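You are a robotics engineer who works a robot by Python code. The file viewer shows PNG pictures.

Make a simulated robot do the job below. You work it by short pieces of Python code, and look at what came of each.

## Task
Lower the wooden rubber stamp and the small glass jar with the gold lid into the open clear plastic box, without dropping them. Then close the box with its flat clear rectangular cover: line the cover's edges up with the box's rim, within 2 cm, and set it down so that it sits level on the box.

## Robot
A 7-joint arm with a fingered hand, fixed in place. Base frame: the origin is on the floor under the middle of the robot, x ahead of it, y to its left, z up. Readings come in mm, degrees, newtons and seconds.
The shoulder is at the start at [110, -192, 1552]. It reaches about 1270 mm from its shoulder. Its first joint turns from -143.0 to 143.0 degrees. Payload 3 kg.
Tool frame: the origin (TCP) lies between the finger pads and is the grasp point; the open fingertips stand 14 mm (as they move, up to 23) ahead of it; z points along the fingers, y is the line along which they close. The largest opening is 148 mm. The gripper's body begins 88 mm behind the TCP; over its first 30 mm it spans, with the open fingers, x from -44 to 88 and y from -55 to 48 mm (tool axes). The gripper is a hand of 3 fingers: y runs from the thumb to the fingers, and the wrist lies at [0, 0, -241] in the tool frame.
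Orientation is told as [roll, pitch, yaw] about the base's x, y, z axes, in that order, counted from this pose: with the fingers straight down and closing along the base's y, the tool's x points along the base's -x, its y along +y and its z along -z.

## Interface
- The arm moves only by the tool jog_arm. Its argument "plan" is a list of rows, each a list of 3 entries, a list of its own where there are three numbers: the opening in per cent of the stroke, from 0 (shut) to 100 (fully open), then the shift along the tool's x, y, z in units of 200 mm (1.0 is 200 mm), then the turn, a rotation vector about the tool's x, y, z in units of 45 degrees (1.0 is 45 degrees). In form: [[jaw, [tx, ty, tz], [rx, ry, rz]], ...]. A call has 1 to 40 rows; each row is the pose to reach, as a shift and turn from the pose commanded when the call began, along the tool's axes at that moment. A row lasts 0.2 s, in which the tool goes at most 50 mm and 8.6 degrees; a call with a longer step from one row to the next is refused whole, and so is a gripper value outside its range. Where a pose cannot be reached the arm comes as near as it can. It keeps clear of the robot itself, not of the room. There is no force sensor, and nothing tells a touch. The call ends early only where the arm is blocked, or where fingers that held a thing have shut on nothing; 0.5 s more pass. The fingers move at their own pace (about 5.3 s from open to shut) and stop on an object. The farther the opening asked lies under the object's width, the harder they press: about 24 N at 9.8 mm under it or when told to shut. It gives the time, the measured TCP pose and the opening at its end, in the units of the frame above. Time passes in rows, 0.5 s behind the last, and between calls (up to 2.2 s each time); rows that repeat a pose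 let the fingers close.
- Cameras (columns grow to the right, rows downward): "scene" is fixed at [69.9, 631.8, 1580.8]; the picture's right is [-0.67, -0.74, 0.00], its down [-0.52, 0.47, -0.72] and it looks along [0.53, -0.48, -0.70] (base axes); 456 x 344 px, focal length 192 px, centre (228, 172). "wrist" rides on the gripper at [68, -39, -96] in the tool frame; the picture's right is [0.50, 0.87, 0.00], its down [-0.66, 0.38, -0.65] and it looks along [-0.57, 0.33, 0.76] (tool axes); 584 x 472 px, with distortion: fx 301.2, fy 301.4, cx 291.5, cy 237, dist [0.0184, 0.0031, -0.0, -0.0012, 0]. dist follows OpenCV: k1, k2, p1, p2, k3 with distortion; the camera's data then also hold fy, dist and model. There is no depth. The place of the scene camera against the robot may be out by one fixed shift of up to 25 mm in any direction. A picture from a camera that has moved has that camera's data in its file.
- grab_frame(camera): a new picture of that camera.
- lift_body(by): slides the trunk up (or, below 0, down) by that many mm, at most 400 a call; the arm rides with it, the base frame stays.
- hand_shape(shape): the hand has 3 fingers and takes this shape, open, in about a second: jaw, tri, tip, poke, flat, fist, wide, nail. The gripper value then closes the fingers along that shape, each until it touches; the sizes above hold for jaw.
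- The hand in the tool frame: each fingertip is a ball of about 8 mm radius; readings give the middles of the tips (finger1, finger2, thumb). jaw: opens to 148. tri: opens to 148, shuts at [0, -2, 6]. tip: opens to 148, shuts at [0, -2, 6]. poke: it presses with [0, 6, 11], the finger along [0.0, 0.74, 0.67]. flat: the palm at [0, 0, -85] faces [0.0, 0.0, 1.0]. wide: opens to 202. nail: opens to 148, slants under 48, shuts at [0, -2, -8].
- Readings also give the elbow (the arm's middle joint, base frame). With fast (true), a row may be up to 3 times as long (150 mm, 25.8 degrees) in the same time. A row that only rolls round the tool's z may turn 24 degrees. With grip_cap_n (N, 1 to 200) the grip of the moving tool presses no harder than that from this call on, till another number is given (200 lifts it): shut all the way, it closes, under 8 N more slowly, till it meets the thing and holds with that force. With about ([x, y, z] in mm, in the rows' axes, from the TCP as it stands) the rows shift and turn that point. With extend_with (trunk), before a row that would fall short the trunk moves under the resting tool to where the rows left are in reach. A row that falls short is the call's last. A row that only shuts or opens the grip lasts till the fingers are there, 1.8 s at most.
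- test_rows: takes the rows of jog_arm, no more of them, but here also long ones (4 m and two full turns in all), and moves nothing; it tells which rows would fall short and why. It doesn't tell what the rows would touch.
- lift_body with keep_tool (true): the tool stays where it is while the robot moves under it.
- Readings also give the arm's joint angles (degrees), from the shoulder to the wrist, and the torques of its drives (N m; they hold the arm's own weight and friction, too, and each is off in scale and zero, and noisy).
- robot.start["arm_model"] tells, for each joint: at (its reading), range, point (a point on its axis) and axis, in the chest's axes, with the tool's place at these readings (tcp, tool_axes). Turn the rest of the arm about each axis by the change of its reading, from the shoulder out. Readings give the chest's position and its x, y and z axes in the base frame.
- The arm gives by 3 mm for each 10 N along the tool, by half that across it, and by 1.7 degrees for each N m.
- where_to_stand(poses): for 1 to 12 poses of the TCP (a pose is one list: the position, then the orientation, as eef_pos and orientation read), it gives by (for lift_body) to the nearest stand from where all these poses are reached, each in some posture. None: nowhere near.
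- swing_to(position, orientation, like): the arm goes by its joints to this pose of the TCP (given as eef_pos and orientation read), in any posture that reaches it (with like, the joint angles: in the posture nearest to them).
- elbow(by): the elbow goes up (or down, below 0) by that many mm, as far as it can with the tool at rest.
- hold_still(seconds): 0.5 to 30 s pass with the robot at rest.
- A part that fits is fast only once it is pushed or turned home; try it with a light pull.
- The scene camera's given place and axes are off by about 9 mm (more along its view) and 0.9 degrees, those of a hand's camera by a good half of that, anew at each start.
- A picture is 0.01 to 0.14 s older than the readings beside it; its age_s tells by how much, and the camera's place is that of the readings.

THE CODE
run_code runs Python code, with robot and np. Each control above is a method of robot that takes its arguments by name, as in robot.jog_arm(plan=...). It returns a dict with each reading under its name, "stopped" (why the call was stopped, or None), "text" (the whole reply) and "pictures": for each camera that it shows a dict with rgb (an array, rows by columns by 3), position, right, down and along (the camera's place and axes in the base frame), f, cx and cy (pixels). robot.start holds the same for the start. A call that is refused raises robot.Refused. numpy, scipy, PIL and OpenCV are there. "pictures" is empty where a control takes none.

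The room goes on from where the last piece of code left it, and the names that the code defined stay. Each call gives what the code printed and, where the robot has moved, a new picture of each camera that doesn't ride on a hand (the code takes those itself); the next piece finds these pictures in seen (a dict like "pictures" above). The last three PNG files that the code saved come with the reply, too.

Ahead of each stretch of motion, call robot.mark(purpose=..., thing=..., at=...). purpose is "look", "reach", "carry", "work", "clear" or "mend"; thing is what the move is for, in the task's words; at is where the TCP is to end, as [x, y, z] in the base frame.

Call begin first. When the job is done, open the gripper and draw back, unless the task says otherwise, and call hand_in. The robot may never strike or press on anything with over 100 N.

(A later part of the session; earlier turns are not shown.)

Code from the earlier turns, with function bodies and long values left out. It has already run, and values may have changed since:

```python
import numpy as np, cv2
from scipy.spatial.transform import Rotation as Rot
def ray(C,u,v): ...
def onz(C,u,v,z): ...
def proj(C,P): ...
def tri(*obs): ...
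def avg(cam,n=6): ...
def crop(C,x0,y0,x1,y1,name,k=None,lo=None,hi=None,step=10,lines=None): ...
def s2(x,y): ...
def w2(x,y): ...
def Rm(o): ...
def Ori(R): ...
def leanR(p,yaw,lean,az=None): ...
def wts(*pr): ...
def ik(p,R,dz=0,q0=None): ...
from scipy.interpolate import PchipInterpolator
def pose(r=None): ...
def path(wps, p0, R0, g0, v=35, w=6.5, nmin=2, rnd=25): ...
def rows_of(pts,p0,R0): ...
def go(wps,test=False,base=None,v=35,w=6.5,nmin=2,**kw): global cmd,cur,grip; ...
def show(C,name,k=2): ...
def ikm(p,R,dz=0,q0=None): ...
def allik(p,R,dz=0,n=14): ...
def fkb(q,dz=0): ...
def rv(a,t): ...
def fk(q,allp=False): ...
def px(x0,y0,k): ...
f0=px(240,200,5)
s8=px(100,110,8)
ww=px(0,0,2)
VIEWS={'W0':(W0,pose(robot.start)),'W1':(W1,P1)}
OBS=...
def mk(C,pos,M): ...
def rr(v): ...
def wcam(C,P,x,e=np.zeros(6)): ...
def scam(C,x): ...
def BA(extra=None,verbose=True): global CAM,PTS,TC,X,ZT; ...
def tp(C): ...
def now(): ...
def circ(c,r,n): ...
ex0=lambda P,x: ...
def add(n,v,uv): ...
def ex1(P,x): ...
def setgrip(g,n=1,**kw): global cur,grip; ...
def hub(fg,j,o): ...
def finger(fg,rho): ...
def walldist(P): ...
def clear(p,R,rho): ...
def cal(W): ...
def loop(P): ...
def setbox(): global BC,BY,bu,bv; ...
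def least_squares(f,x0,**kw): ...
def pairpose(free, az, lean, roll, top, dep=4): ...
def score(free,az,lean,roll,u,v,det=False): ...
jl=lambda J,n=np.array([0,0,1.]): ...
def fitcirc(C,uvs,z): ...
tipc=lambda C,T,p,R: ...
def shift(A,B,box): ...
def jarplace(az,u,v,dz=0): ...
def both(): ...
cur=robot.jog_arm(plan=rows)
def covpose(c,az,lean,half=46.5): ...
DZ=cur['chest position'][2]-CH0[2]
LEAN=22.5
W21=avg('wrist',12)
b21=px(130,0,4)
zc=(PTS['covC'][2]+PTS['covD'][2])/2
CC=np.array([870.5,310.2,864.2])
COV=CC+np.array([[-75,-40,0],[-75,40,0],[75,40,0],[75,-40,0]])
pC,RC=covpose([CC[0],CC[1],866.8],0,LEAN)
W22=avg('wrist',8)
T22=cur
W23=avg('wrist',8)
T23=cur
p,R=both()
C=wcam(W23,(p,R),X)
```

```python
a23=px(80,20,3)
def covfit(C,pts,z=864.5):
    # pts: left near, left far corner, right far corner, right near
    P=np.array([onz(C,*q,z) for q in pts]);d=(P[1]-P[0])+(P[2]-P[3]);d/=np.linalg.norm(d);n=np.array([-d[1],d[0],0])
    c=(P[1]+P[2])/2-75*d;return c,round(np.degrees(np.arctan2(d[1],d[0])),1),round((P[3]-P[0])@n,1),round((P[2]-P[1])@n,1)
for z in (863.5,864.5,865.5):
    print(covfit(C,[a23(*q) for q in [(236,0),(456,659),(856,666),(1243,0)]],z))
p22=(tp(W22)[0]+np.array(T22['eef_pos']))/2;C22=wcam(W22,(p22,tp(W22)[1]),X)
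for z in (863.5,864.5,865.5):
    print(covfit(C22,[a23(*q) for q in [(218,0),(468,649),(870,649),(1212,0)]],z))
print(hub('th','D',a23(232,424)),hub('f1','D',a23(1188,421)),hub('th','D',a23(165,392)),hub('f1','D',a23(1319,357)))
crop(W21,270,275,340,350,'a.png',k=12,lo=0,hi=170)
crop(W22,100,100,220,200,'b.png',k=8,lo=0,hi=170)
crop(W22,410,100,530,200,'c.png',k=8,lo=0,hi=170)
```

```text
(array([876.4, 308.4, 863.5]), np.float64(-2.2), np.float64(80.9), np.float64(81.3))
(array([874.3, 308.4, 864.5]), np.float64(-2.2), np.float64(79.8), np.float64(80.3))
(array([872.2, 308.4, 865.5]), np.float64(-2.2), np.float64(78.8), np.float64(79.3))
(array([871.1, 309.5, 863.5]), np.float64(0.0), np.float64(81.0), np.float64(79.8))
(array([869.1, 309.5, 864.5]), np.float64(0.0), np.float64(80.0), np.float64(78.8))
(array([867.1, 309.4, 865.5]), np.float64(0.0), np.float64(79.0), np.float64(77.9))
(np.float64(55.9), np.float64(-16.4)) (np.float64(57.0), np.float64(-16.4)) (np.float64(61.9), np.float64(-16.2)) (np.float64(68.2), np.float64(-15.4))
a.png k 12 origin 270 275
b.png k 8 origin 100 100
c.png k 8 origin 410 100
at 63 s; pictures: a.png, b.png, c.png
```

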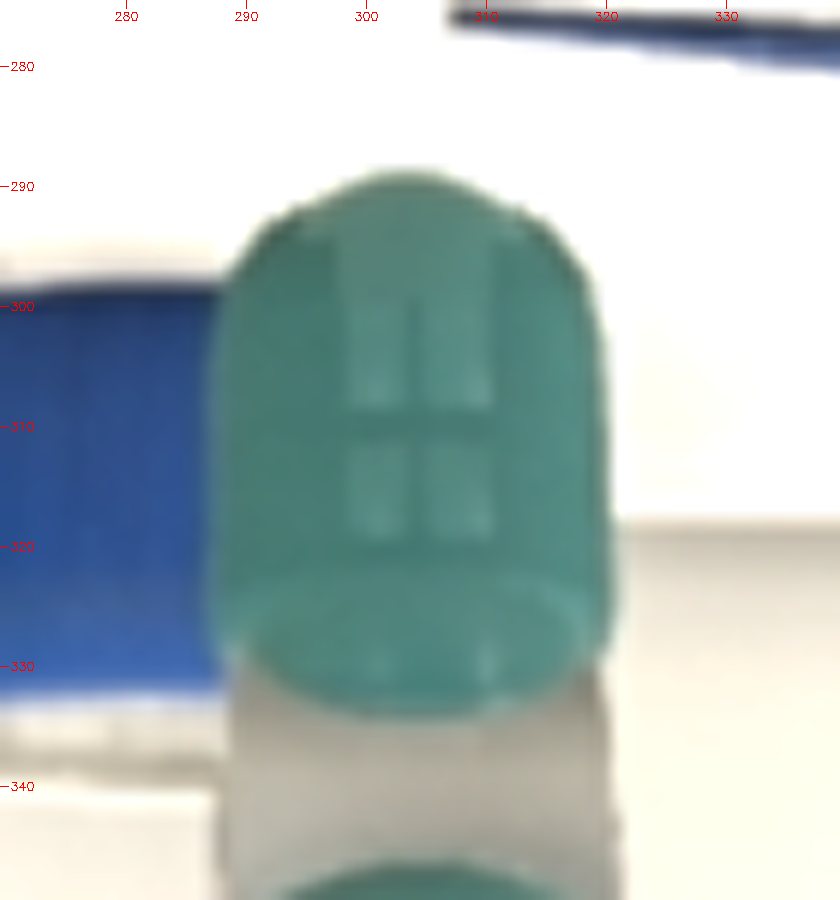

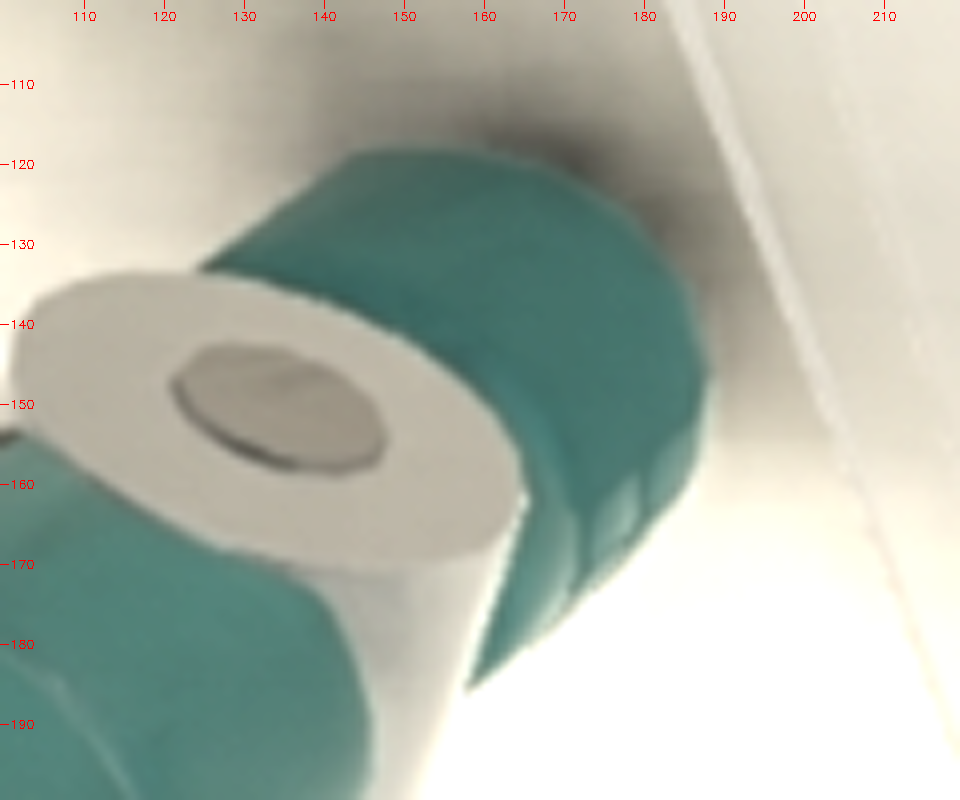

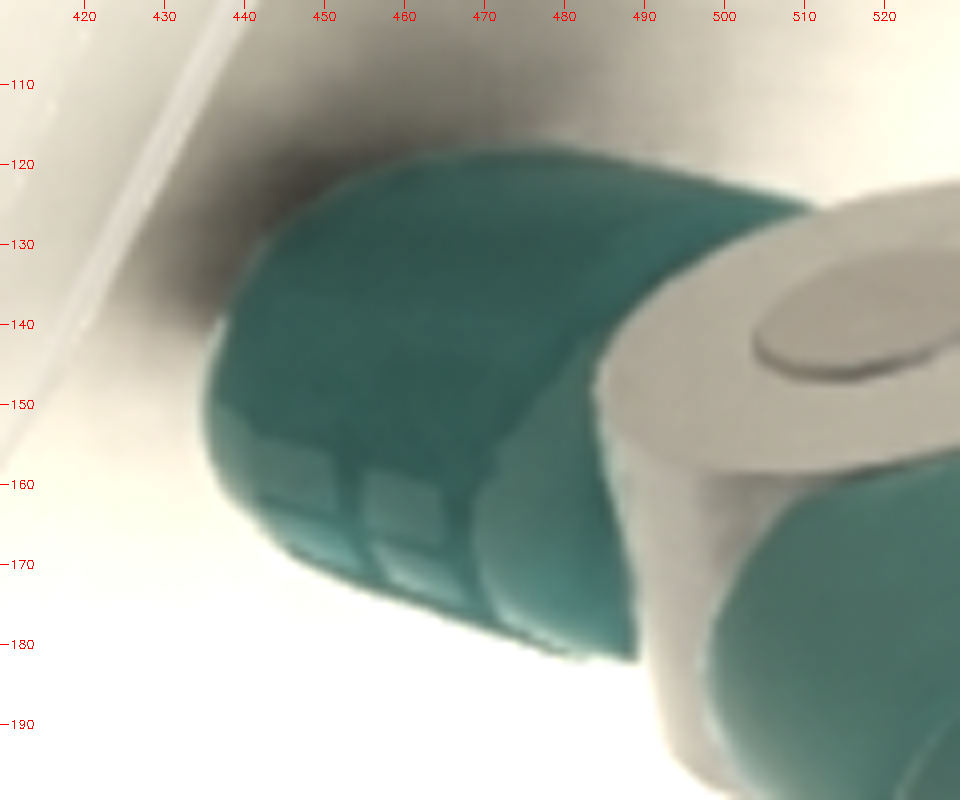

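```python
pC2,RC2=covpose([875.3,309.6,867.3],-2.2,LEAN)
robot.mark(purpose='mend',thing='flat clear rectangular cover',at=[float(x) for x in pC2.round()])
p0,R0=cmd
pts=[(p0+[0,0,4],R0,58),(p0+[1,0,8],R0,62),(pC2+[-1,0,9],RC2,65.5),(pC2+[0,0,7],RC2,65.5),(pC2+[0,0,4],RC2,65.5),(pC2+[0,0,1.5],RC2,65.5),(pC2,RC2,65.5)]
cur=robot.jog_arm(plan=rows_of(pts,p0,R0));grip=65.5;cmd=(pC2,RC2);print(cur['text'])
def look(n=6,box=(80,20,540,300),k=3):
    _=avg('wrist',1);W=avg('wrist',n);p,R=both();C=wcam(W,(p,R),X);print(p,Ori(R),[(p+R@t).round(1).tolist() for t in np.array(cur['fingertips'])])
    crop(C,*box,'a.png',k=k,step=20,lo=40,hi=225,lines=tipc(C,cur,p,R));return C
C24=look()
```

```text
t: 64.9
eef_pos: [896.0, 309.0, 885.7]
orientation: [11.7, -19.3, -34.0]
gripper_width: 96.1
shape: jaw
fingertips: [[46.3, 27.8, 6.5], [-48.4, 28.3, 5.9], [-0.8, -57.3, 5.7]]
joint angles: [-27.2, 30.5, -7.2, 0.1, -15.3, -25.2, -14.6]
joint torques: [-0.61, 9.32, -0.16, -5.65, -0.01, -1.1, -0.06]
elbow: [583.6, 151.1, 1191.3]
joints allow a turn about the tool's z of: [190.0, -150.0]
trunk travel left (down, up): [-490.0, 400.0]
chest position: [2.3, -0.5, 1286.8]
chest axes: [[1.0, 0.0, -0.0016], [0.0, 1.0, 0.0001], [0.0016, -0.0001, 1.0]]
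[896.5 308.2 885.5] [ 11.8 -19.1 -34. ] [[876.4, 356.2, 869.6], [950.6, 306.6, 901.3], [871.1, 259.1, 869.4]]
a.png k 3 origin 80 20
at 65 s; pictures: scene, a.png
```

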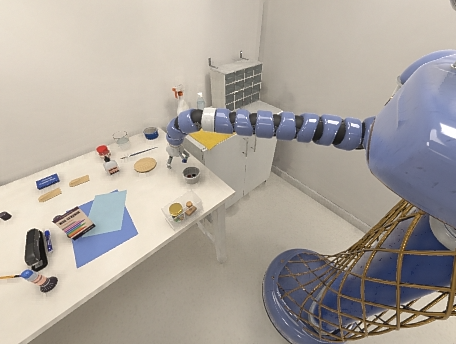

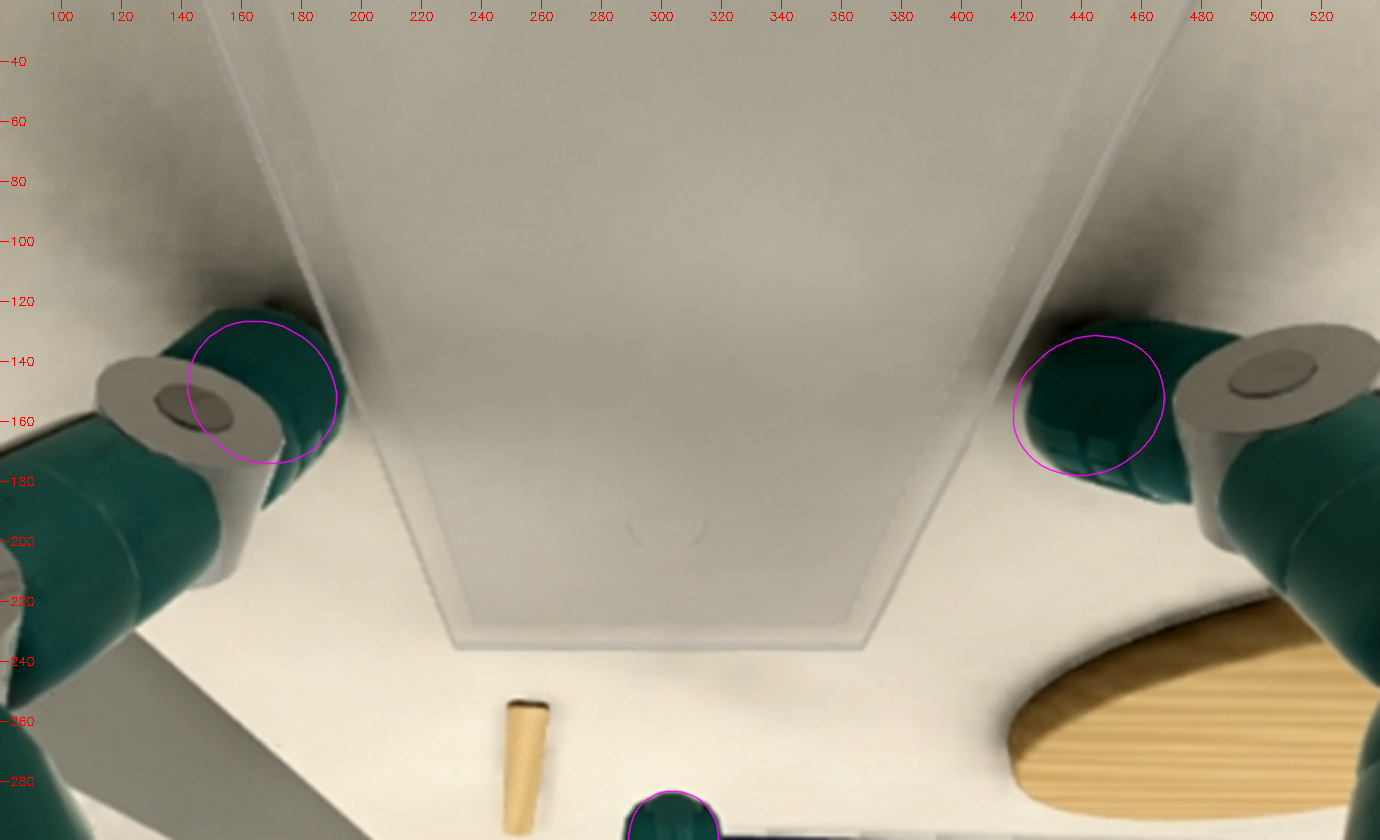

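```python
setgrip(58,grip_cap_n=5)
C25=look()
```

```text
t: 66.2
eef_pos: [896.2, 310.0, 885.2]
orientation: [11.4, -19.3, -34.0]
gripper_width: 83.1
shape: jaw
fingertips: [[42.2, 27.2, 6.0], [-38.2, 21.3, 5.0], [-0.5, -52.2, 5.7]]
joint angles: [-27.7, 30.5, -6.9, 0.0, -15.5, -25.2, -14.6]
joint torques: [0.51, 15.46, -0.21, -1.09, -0.21, 0.3, 0.01]
elbow: [579.5, 151.1, 1193.4]
joints allow a turn about the tool's z of: [190.0, -150.0]
trunk travel left (down, up): [-490.0, 400.0]
chest position: [2.3, -0.4, 1286.7]
chest axes: [[1.0, 0.0, -0.0017], [0.0, 1.0, 0.0], [0.0017, 0.0, 1.0]]
[895.6 309.6 884.7] [ 11.5 -19.2 -34. ] [[878.3, 354.9, 870.3], [937.9, 307.4, 896.6], [872.4, 264.9, 869.8]]
a.png k 3 origin 80 20
at 66 s; pictures: scene, a.png
```

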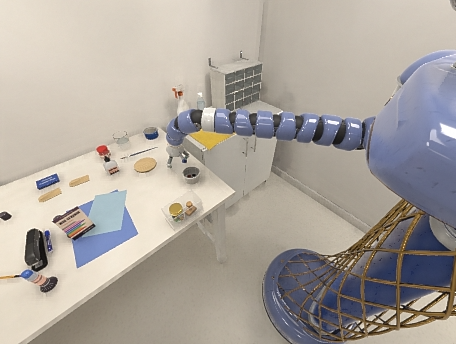

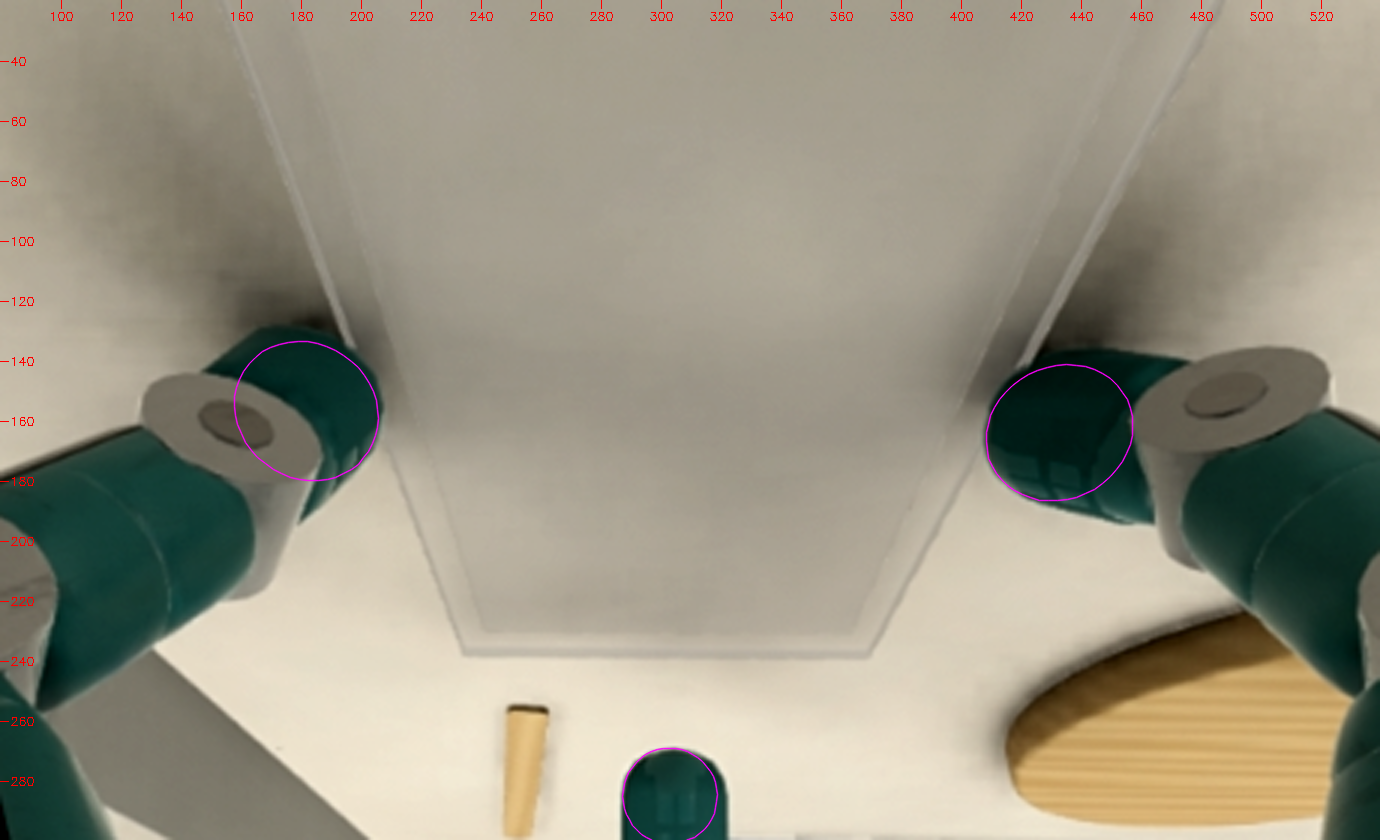

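```python
robot.mark(purpose='carry',thing='flat clear rectangular cover',at=[565,484,962])
go([(cmd[0]+[0,0,7],cmd[1],58,2)],base=cmd)
C26=look()
```

```text
6 rows
t: 67.8
eef_pos: [896.9, 310.4, 890.4]
orientation: [11.7, -19.4, -34.1]
gripper_width: 84.6
shape: jaw
fingertips: [[43.8, 25.6, 5.6], [-42.6, 25.3, 6.8], [-0.2, -51.2, 6.1]]
joint angles: [-26.1, 30.6, -8.0, 0.1, -15.6, -25.4, -14.1]
joint torques: [-0.06, 23.82, -0.9, 4.9, -0.49, 0.16, -0.08]
elbow: [583.0, 148.1, 1195.0]
joints allow a turn about the tool's z of: [190.0, -150.0]
trunk travel left (down, up): [-490.0, 400.0]
chest position: [2.9, -0.2, 1286.7]
chest axes: [[1.0, 0.0001, -0.0021], [-0.0001, 1.0, -0.0001], [0.0021, 0.0001, 1.0]]
[897.1 309.  889.9] [ 11.7 -19.3 -34.2] [[877.7, 353.8, 875.1], [945.5, 307.8, 902.5], [874.2, 265.4, 874.5]]
a.png k 3 origin 80 20
at 68 s; pictures: scene, a.png
```

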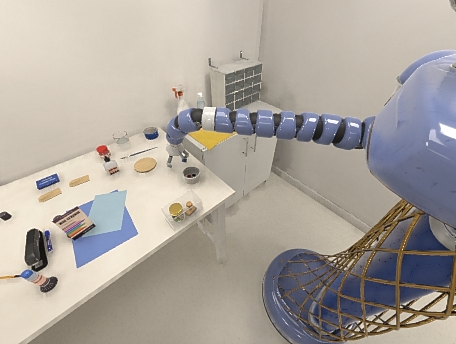

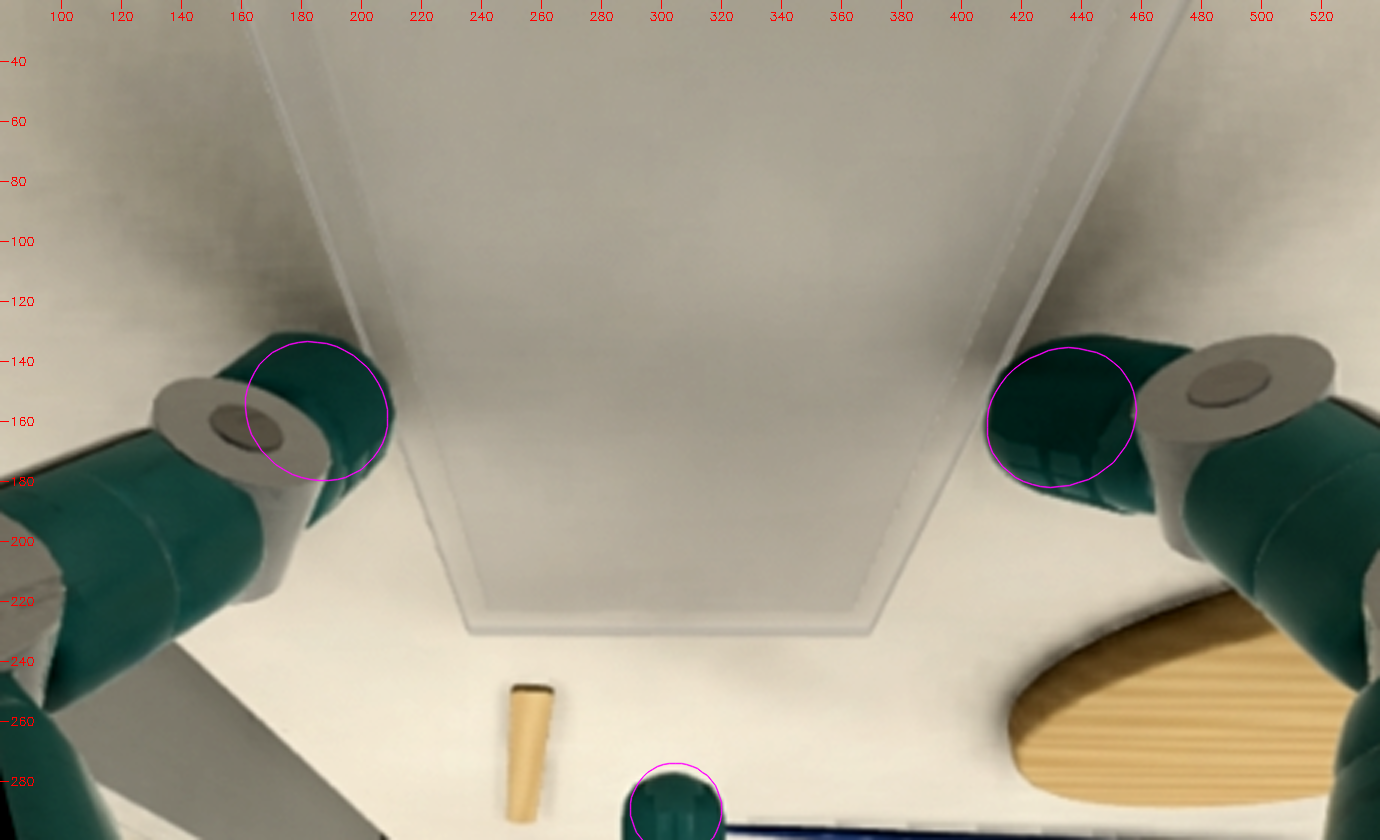

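```python
SC=CAM['S'];C0=CAM['W0']
for n,a,b in [('cab front corner',(822,325),(484,266)),('cloth corner',(872,321),(450,227)),('cab back corner',(543,106),(333,584)),('cloth back',(651,161),(353,496))]:
    print(n,*tri((SC,*s8(*a)),(C0,*ww(*b))))
print('cab back',tri((C0,*ww(333,584)),(CAM['W21'],*ww(388,633))))
for v,qs in (('W0',[(743,0),(640,177),(560,313),(470,467)]),('W1',[(258,0),(130,115),(0,233)]),('W3',[(455,0),(620,112),(780,220)]),('W21',[(5,70),(100,186),(185,290),(350,487)])):
    print(v,[onz(CAM[v],*ww(*q),860.5)[:2].round(1).tolist() for q in qs])
print(covfit(C26,[a23(*q) for q in [(240,0),(469,634),(871,635),(1194,0)]]))
crop(C26,0,0,300,340,'a.png',k=3,step=20,lines=[[[850,200,860.5],[900,200,860.5],[1000,200,860.5],[1330,201,860.5]]])
crop(C0,180,0,400,240,'b.png',k=5,step=20,lines=[[[x,200,860.5] for x in (600,700,800,900,1000,1200)]])
```

```text
cab front corner [880.4 130.6 864.2] [2.7, 2.7]
cloth corner [866.8  95.7 858.8] [0.8, 0.8]
cab back corner [1320.8  130.6  866. ] [1.0, 1.0]
cloth back [1163.4  110.3  870.9] [0.0, 0.0]
cab back (array([1328.7,  129.8,  860.1]), [1.8, 1.8])
W0 [[653.6, 198.1], [765.2, 198.6], [884.4, 198.9], [1076.0, 200.4]]
W1 [[730.7, 199.6], [812.0, 199.4], [914.9, 200.1]]
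W3 [[639.5, 200.5], [586.9, 200.1], [523.7, 200.0]]
W21 [[853.1, 202.8], [875.6, 202.2], [905.4, 201.7], [1022.2, 202.1]]
(array([877.4, 310.1, 864.5]), np.float64(-2.3), np.float64(80.6), np.float64(80.7))
a.png k 3 origin 0 0
b.png k 5 origin 180 0
at 68 s; pictures: a.png, b.png
```

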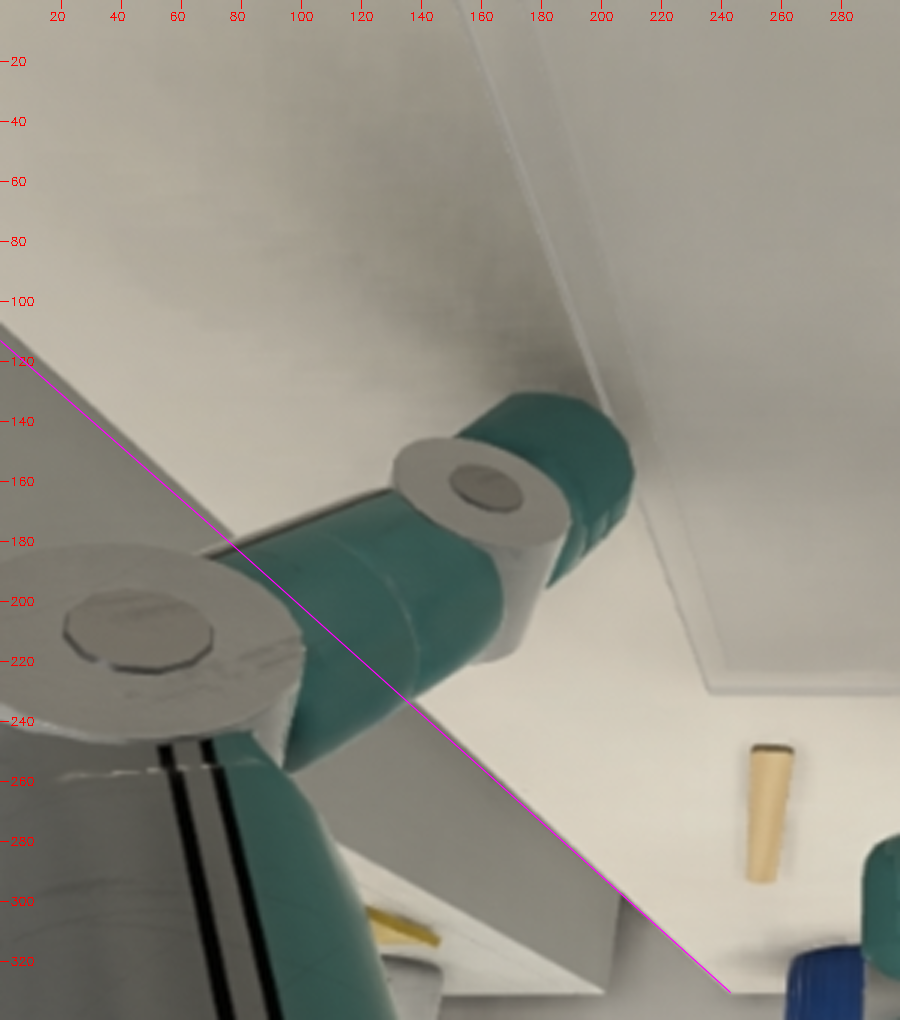

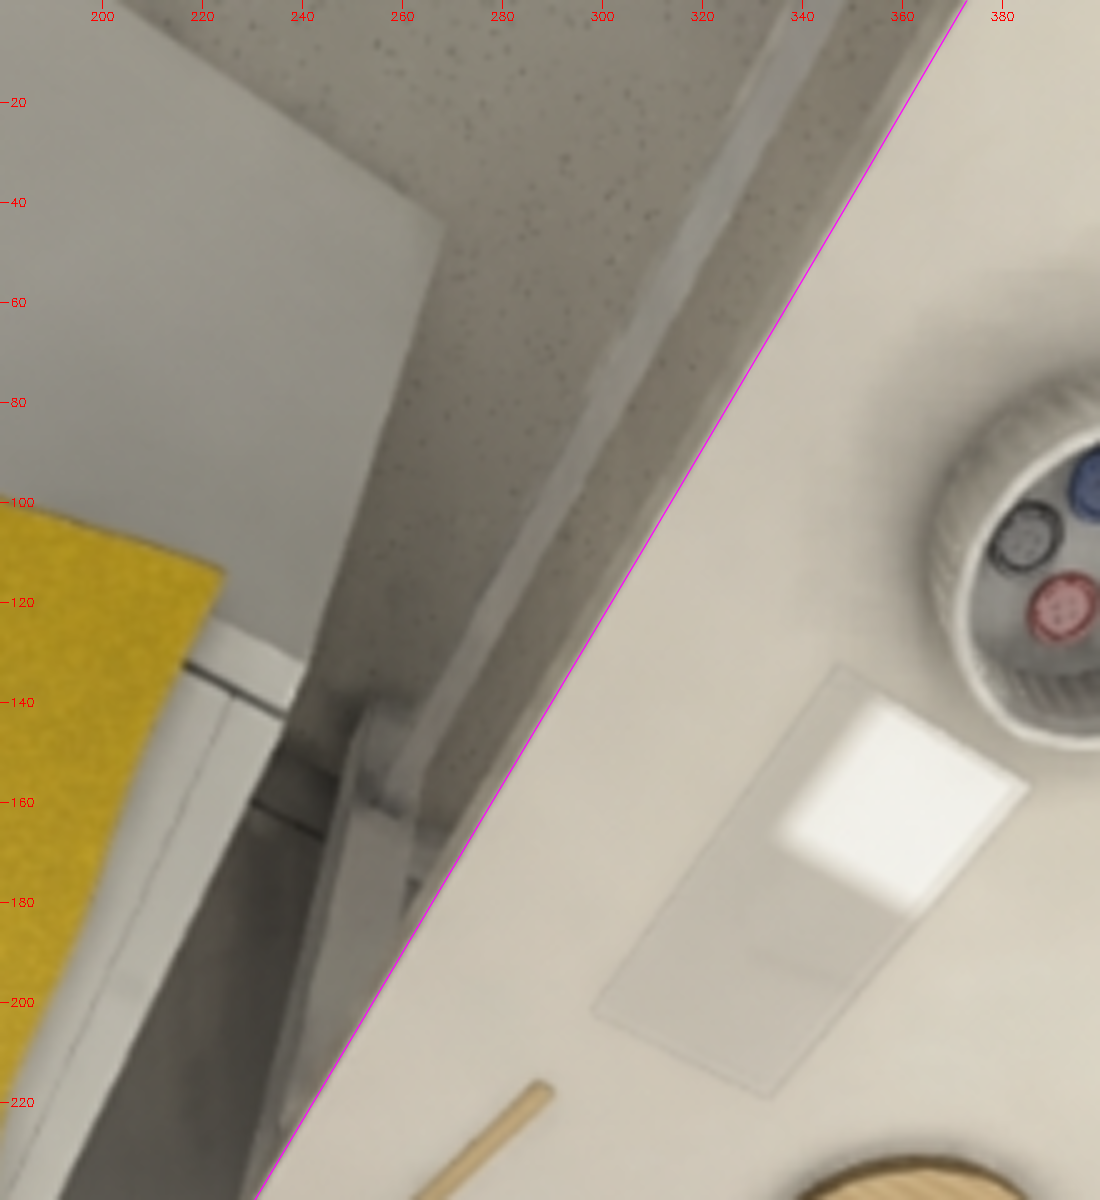

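```python
def dragpose(cx,cy,az,lean=23.5,s=4,z=868.6):
    d=np.array([np.cos(np.radians(az)),np.sin(np.radians(az))]);return covpose([cx+s*d[0]+1,cy+s*d[1],z],az,lean,half=43)
key=np.array([[876,310,-2.3],[873,290,30],[862,262,62],[845,238,85],[837,226,90]])
sp=PchipInterpolator([0,.33,.66,.9,1],key);ts=np.linspace(0,1,27)[1:];ts=ts*ts*(3-2*ts)*.5+ts*.5
pre=[(*dragpose(*key[0],z=z,s=s,lean=l),g) for z,s,l,g in ((873.5,2,23,56),(871.5,4,23.5,56),(869.5,4,23.5,56),(868.6,4,23.5,56))]
pts=pre+[(*dragpose(*sp(t)),56) for t in ts]
def corners(cx,cy,az): return np.array([cx,cy,865.])+np.array([[-75,-40,0],[-75,40,0],[75,40,0],[75,-40,0]])@rr([0,0,az]).T
def edgepts(*a):
    c=corners(*a);return np.concatenate([np.linspace(c[i-1],c[i],30) for i in range(4)])
print('bowl',min(np.linalg.norm(edgepts(*sp(t))[:,:2]-[731,310],axis=1).min() for t in ts),'stick',min(np.linalg.norm(edgepts(*sp(t))[:,:2]-[985,275],axis=1).min() for t in ts))
print('cam',[(p+R@TC['position']).round().tolist() for p,R,g in pts[::4]])
print(robot.test_rows(plan=rows_of(pts,*cmd))['text'])
print([round(ik(p,R,DZ,[-25,28,-10,5,0,-28,-20])[0][2]) for p,R,g in pts[::3]])
print(ik([837,166,870],Rm([0,0,0]),DZ,[-25,28,-10,5,0,-28,-20]))
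```

```text
bowl 58.85794540042032 stick 27.86250178646999
cam [[793.0, 307.0, 946.0], [794.0, 303.0, 941.0], [797.0, 279.0, 941.0], [804.0, 247.0, 941.0], [817.0, 213.0, 941.0], [832.0, 182.0, 941.0], [843.0, 160.0, 941.0], [844.0, 146.0, 941.0]]
every row is in reach
fingertips at the last pose, as now bent (base frame): [[793.0, 230.0, 868.0], [837.0, 299.0, 898.0], [881.0, 230.0, 868.0]]
[-5, -5, -9, -11, -15, -19, -20, -19, -19, -20]
(array([  3.6,  29.8, -20.3,   2.1,  -0.4, -32.7, -53.1]), np.float64(0.0001504807388507705))
at 68 s; pictures: scene
```

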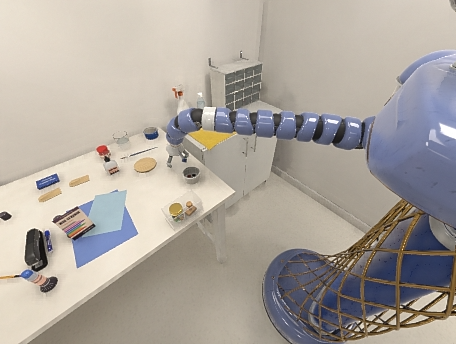

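```python
def run(pts,base=None,**kw):
    global cur,grip,cmd
    cur=robot.jog_arm(plan=rows_of(pts,*(base or cmd)),**kw);grip=pts[-1][2];cmd=(np.array(pts[-1][0],float),pts[-1][1]);print(cur['text'])
robot.mark(purpose='work',thing='flat clear rectangular cover',at=[838,240,884])
DR=pts
run(DR[:15])
C27=look(box=(0,0,584,400),k=2)
```

```text
t: 71.3
eef_pos: [891.0, 299.7, 889.3]
orientation: [12.2, -20.2, 4.7]
gripper_width: 81.7
shape: jaw
fingertips: [[41.8, 25.0, 5.7], [-42.1, 24.9, 6.3], [-0.4, -49.3, 6.6]]
joint angles: [-0.3, 31.5, -21.4, -1.1, 0.3, -21.8, -53.2]
joint torques: [1.59, -7.19, 1.91, -22.09, -0.65, -6.95, -0.38]
elbow: [605.1, 57.6, 1201.1]
joints allow a turn about the tool's z of: [250.0, -110.0]
trunk travel left (down, up): [-490.0, 400.0]
chest position: [1.4, -0.3, 1282.7]
chest axes: [[1.0, 0.0002, -0.0011], [-0.0002, 1.0, 0.0004], [0.0011, -0.0004, 1.0]]
[891.  299.1 889. ] [ 12.2 -20.1   4.7] [[849.8, 321.5, 874.3], [928.5, 328.0, 902.7], [901.0, 253.0, 873.3]]
a.png k 2 origin 0 0
at 71 s; pictures: scene, a.png
```

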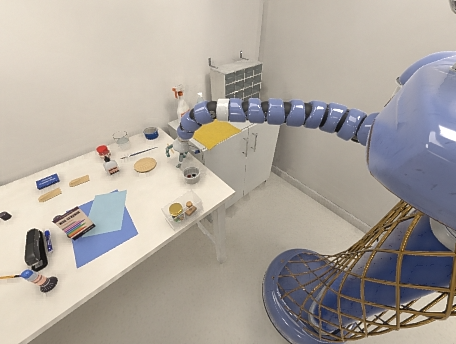

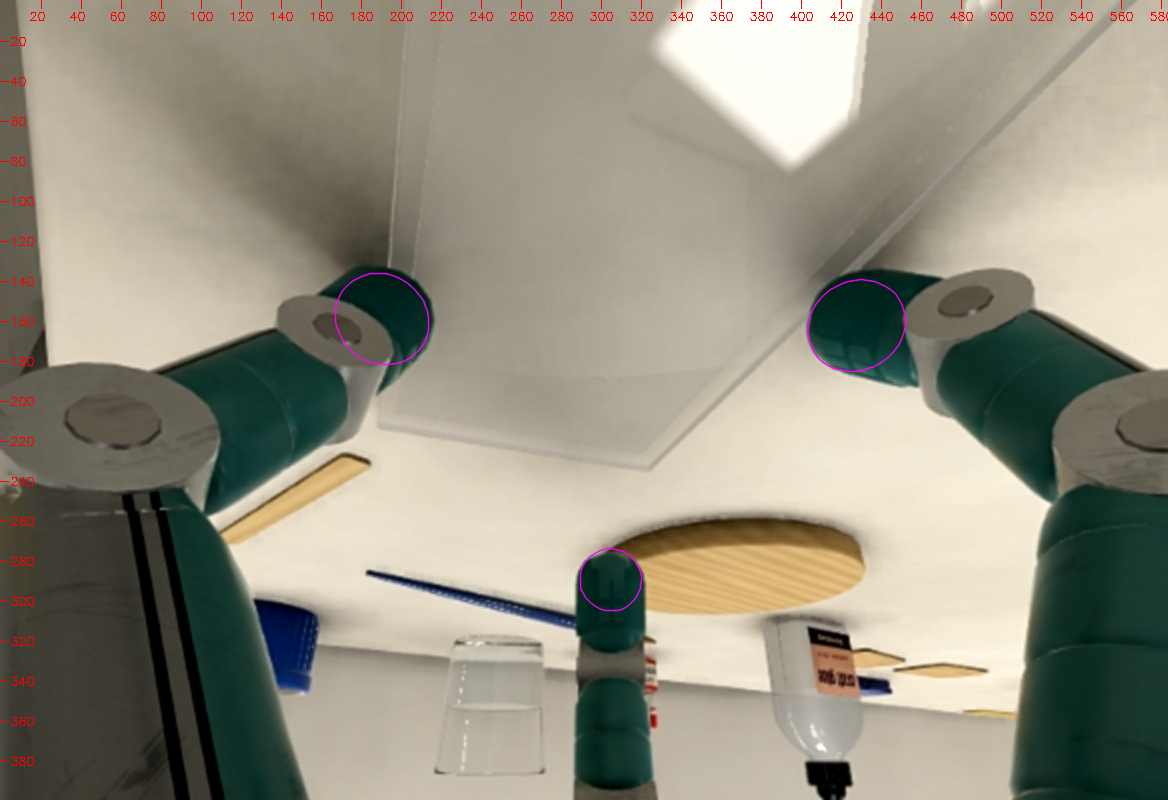

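```python
for z in (864.5,865.5): print(covfit(C27,[ww(*q) for q in [(406,0),(379,427),(651,470),(1135,0)]],z))
def jac(q):
    a,B=fk(q);Jm=np.zeros((6,7))
    for i in range(7):
        q2=np.array(q,float);q2[i]+=.01;a2_,B2=fk(q2);Jm[:3,i]=(a2_-a)/1000/np.radians(.01);Jm[3:,i]=Rot.from_matrix(B2@B.T).as_rotvec()/np.radians(.01)
    return Jm
def force(r,free=[0,24,0,4.9,-.2,.3,-.03]):
    Jm=jac(r['joint angles']);return np.linalg.lstsq(Jm[:3].T,np.array(free)-r['joint torques'],rcond=None)[0]
print(force(cur),force(T22),force(T23),cmd[0],Ori(cmd[1]))
```

```text
(array([872. , 285.8, 864.5]), np.float64(17.8), np.float64(80.7), np.float64(80.2))
(array([870.3, 284.8, 865.5]), np.float64(17.8), np.float64(79.7), np.float64(79.2))
[-1.9  0.8 14.7] [-1.5  0.2  8.6] [ 1.  -0.3  6.2] [891.9 299.2 884. ] [ 12.3 -20.2   5. ]
at 71 s; pictures: none, as the robot has not moved
```

```python
def dragpose2(cx,cy,az,lean=23.5,z=867.7,half=48.5,s=4):
    d=np.array([np.cos(np.radians(az)),np.sin(np.radians(az))]);return covpose([cx+s*d[0]+.7,cy+s*d[1],z],az+19,lean,half=half)
key=np.array([[871,285.3,18,23.5],[861,264,58,21],[846,240,85,15],[837,226,90,12]])
sp=PchipInterpolator([0,.48,.85,1],key);ts=np.linspace(0,1,19)[1:];ts=ts*ts*(3-2*ts)*.5+ts*.5
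pre=[(cmd[0]+[0,0,6],cmd[1],56)]+[(*dragpose2(*key[0],z=z),g) for z,g in ((877,61),(877,66),(876,69.5),(874.5,69.5),(872,69.5),(869.5,69.5),(868,69.5),(867.7,67),(867.7,65))]
DR=pre+[(*dragpose2(*sp(t)),65) for t in ts]
print('bowl',min(np.linalg.norm(edgepts(*sp(t)[:3])[:,:2]-[731,310],axis=1).min() for t in ts))
print(robot.test_rows(plan=rows_of(DR,*cmd))['text'])
print([round(ik(p,R,DZ,[-25,28,-10,5,0,-28,-60])[0][2]) for p,R,g in DR[9::2]])
```

```text
bowl 57.35578340816582
every row is in reach
fingertips at the last pose, as now bent (base frame): [[795.0, 220.0, 868.0], [811.0, 301.0, 883.0], [876.0, 248.0, 868.0]]
[-10, -10, -9, -9, -9, -8, -5, -4, -7, -10]
at 71 s; pictures: scene
```

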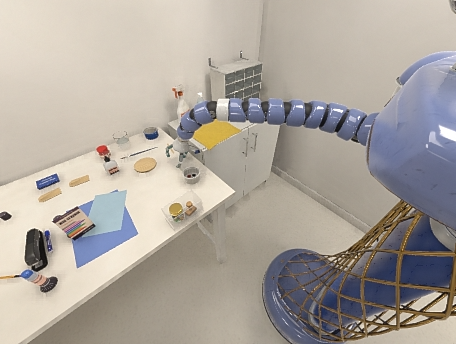

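```python
robot.mark(purpose='mend',thing='flat clear rectangular cover',at=[float(x) for x in DR[-1][0].round()])
run(DR[:21])
C28=look(box=(0,0,584,400),k=2);print(force(cur),sp(ts[10]))
```

```text
t: 76.3
eef_pos: [857.3, 282.9, 884.8]
orientation: [9.6, -16.5, 58.3]
gripper_width: 91.7
shape: jaw
fingertips: [[44.7, 28.6, 4.8], [-45.9, 27.0, 6.5], [0.2, -56.4, 4.4]]
joint angles: [-10.7, 29.8, -10.5, 1.7, 15.7, -28.7, -117.7]
joint torques: [-0.63, 9.91, -1.51, -3.98, 0.5, -2.5, -0.04]
elbow: [641.0, 40.7, 1186.0]
joints allow a turn about the tool's z of: [300.0, -50.0]
trunk travel left (down, up): [-490.0, 400.0]
chest position: [2.9, 0.1, 1283.1]
chest axes: [[1.0, -0.0003, -0.002], [0.0003, 1.0, 0.0003], [0.002, -0.0003, 1.0]]
[857.2 282.1 884.1] [  9.6 -16.4  58.3] [[810.0, 260.9, 871.5], [857.0, 334.6, 895.2], [905.8, 256.4, 870.9]]
a.png k 2 origin 0 0
[ 1.1 -0.7  5.3] [855.6 254.9  70.9  18.9]
at 76 s; pictures: scene, a.png
```

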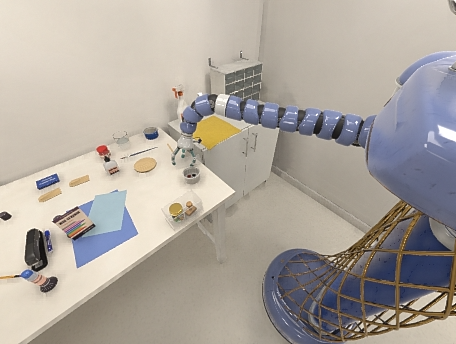

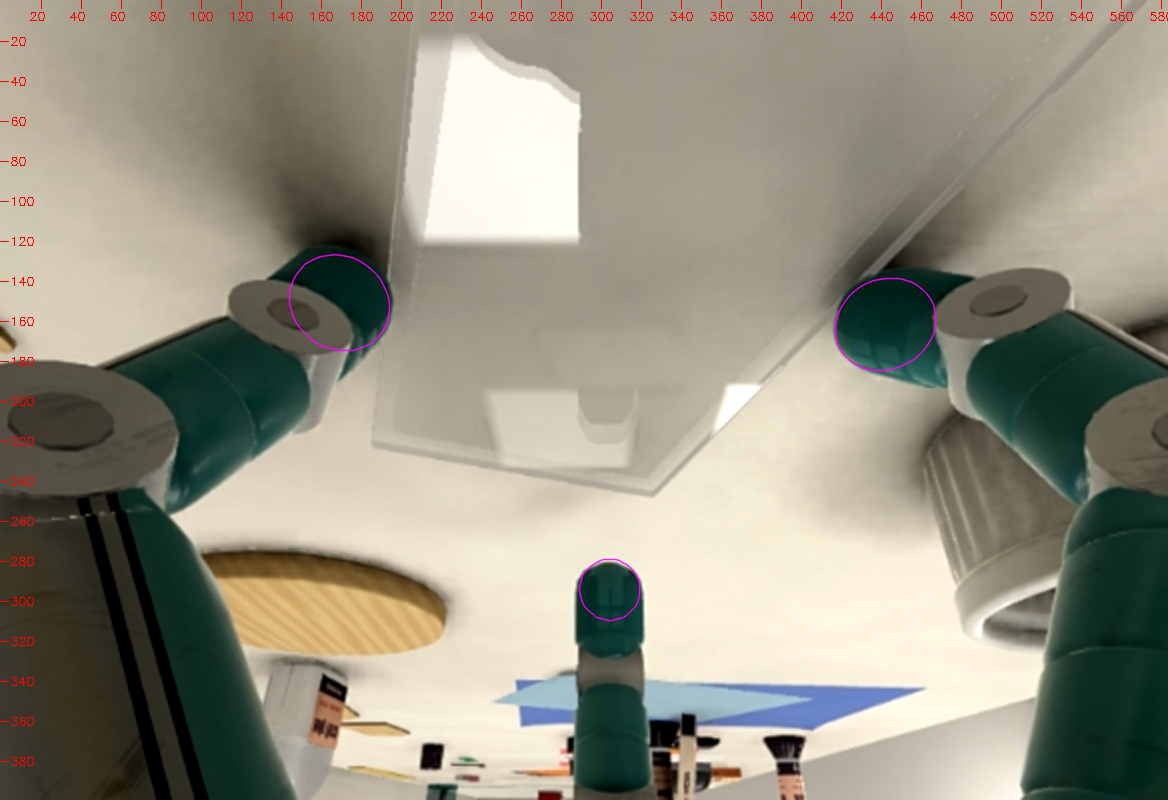

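```python
crop(C28,160,0,584,260,'a.png',k=3,step=20,lo=120,hi=225)
for z in (864.5,865.5,866.5): print(covfit(C28,[ww(*q) for q in [(420,0),(372,446),(654,497),(1146,0)]],z))
print(cmd[0])
```

```text
a.png k 3 origin 160 0
(array([855.2, 256.1, 864.5]), np.float64(69.8), np.float64(80.0), np.float64(81.0))
(array([854.9, 254.3, 865.5]), np.float64(69.8), np.float64(79.1), np.float64(80.0))
(array([854.7, 252.6, 866.5]), np.float64(69.8), np.float64(78.1), np.float64(79.1))
[857.7 283.2 882.5]
at 76 s; pictures: a.png
```

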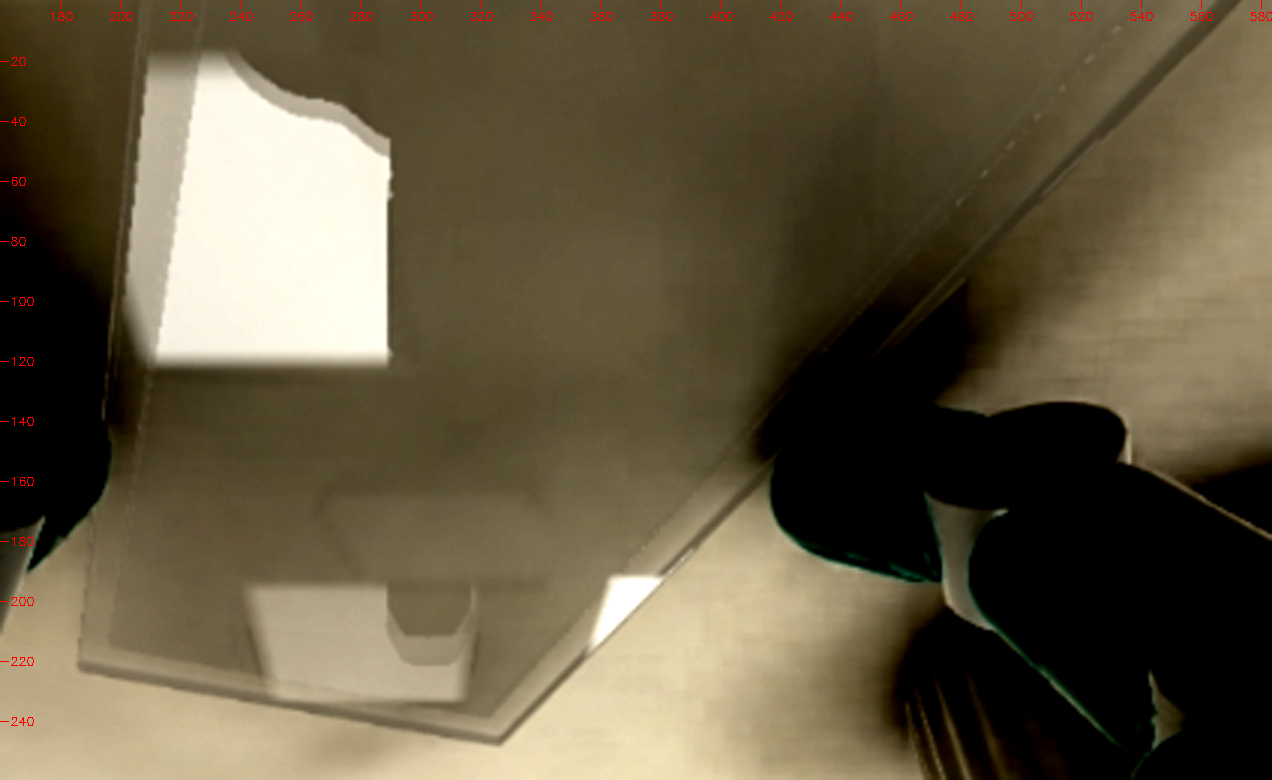

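```python
k0=sp(ts[10]);key=np.array([k0,[845,236,86,15],[838,216.5,91,12]])
sp2=PchipInterpolator([0,.55,1],key);t2=np.linspace(0,1,11)[1:];t2=t2*t2*(3-2*t2)*.6+t2*.4
DR=[(*dragpose2(*sp2(t)),65) for t in t2]
t=robot.test_rows(plan=rows_of(DR,*cmd))['text'];print(t)
if t.startswith('every'):
    robot.mark(purpose='work',thing='flat clear rectangular cover',at=[float(x) for x in DR[-1][0].round()])
    run(DR)
    C29=look(box=(0,0,584,400),k=2);print(force(cur))
    S=scam(avg('scene',2),X);crop(S,150,110,220,190,'b.png',k=12,lines=[loop(corners(838,216.5,90))])
```

```text
every row is in reach
fingertips at the last pose, as now bent (base frame): [[792.0, 208.0, 869.0], [810.0, 295.0, 884.0], [883.0, 237.0, 868.0]]
t: 78.9
eef_pos: [828.2, 244.5, 880.7]
orientation: [6.2, -10.3, 79.5]
gripper_width: 91.6
shape: jaw
fingertips: [[45.1, 28.4, 4.7], [-45.9, 27.0, 6.5], [0.3, -55.9, 6.3]]
joint angles: [-6.7, 31.1, -13.5, 0.3, 13.0, -30.3, -135.7]
joint torques: [0.81, 5.01, 1.33, 0.96, -0.21, -3.82, 0.01]
elbow: [638.1, 34.4, 1205.8]
joints allow a turn about the tool's z of: [320.0, -30.0]
trunk travel left (down, up): [-490.0, 400.0]
chest position: [2.4, -0.2, 1285.7]
chest axes: [[1.0, -0.0001, -0.0019], [0.0001, 1.0, 0.0002], [0.0019, -0.0002, 1.0]]
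[828.6 244.4 879.8] [  6.1 -10.3  79.4] [[792.3, 206.4, 870.1], [810.0, 294.5, 884.4], [883.0, 236.2, 867.7]]
a.png k 2 origin 0 0
[-1.7 -1.1  7.9]
b.png k 12 origin 150 110
at 79 s; pictures: scene, a.png, b.png
```

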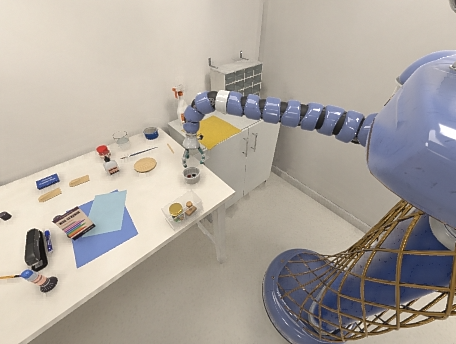

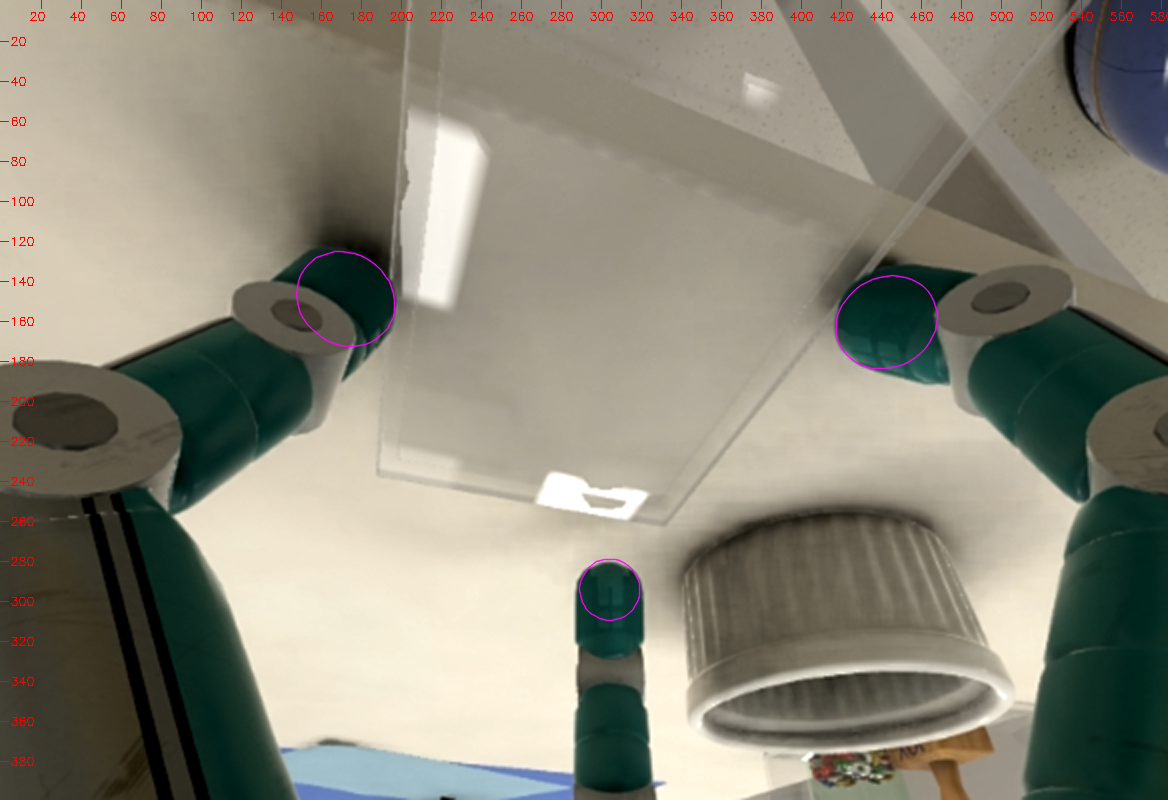

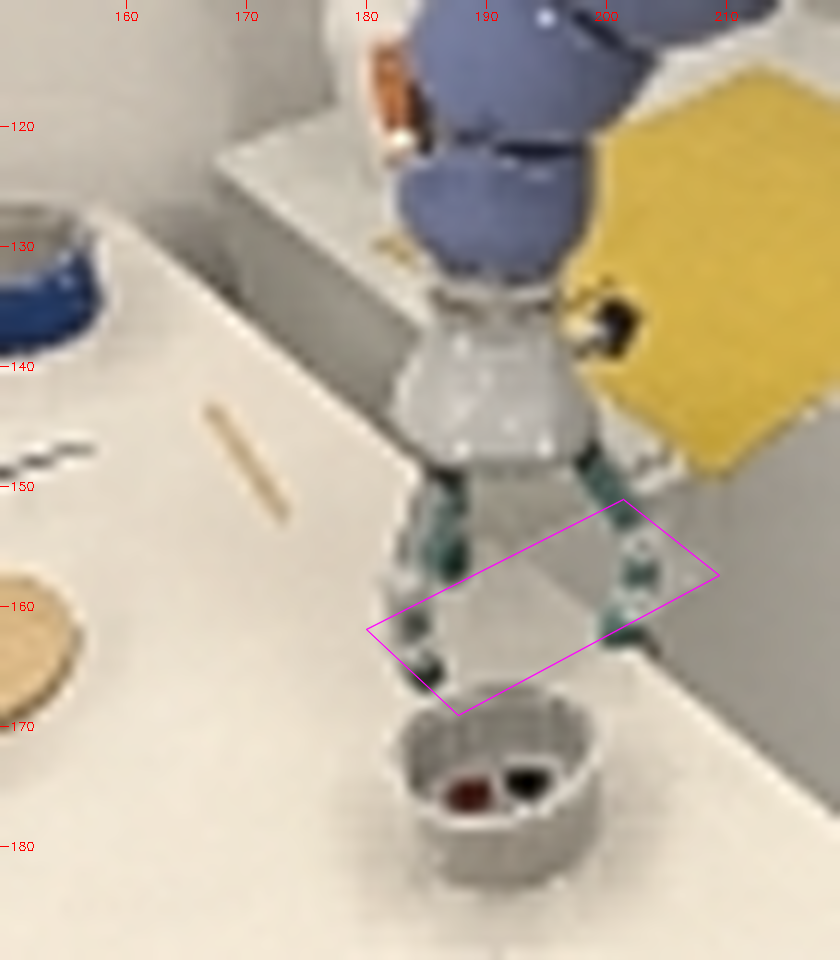

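```python
crop(C29,150,0,584,280,'a.png',k=3,step=20,lo=110,hi=215)
for z in (864,865,866):
    print(covfit(C29,[ww(*q) for q in [(408,0),(378,475),(666,526),(1093,0)]],z),[onz(C29,*ww(*q),z-4)[:2].round(1).tolist() for q in [(330,52),(550,125),(780,210),(1000,283)]])
```

```text
a.png k 3 origin 150 0
(array([836.9, 216.5, 864. ]), np.float64(92.4), np.float64(80.7), np.float64(80.1)) [[888.2, 201.1], [857.2, 199.5], [816.9, 199.0], [770.2, 197.4]]
(array([837.2, 215.1, 865. ]), np.float64(92.4), np.float64(79.8), np.float64(79.2)) [[888.0, 200.7], [857.3, 199.1], [817.5, 198.6], [771.2, 197.0]]
(array([837.6, 213.7, 866. ]), np.float64(92.4), np.float64(79.0), np.float64(78.4)) [[887.7, 200.3], [857.4, 198.6], [818.0, 198.2], [772.2, 196.6]]
at 79 s; pictures: a.png
```

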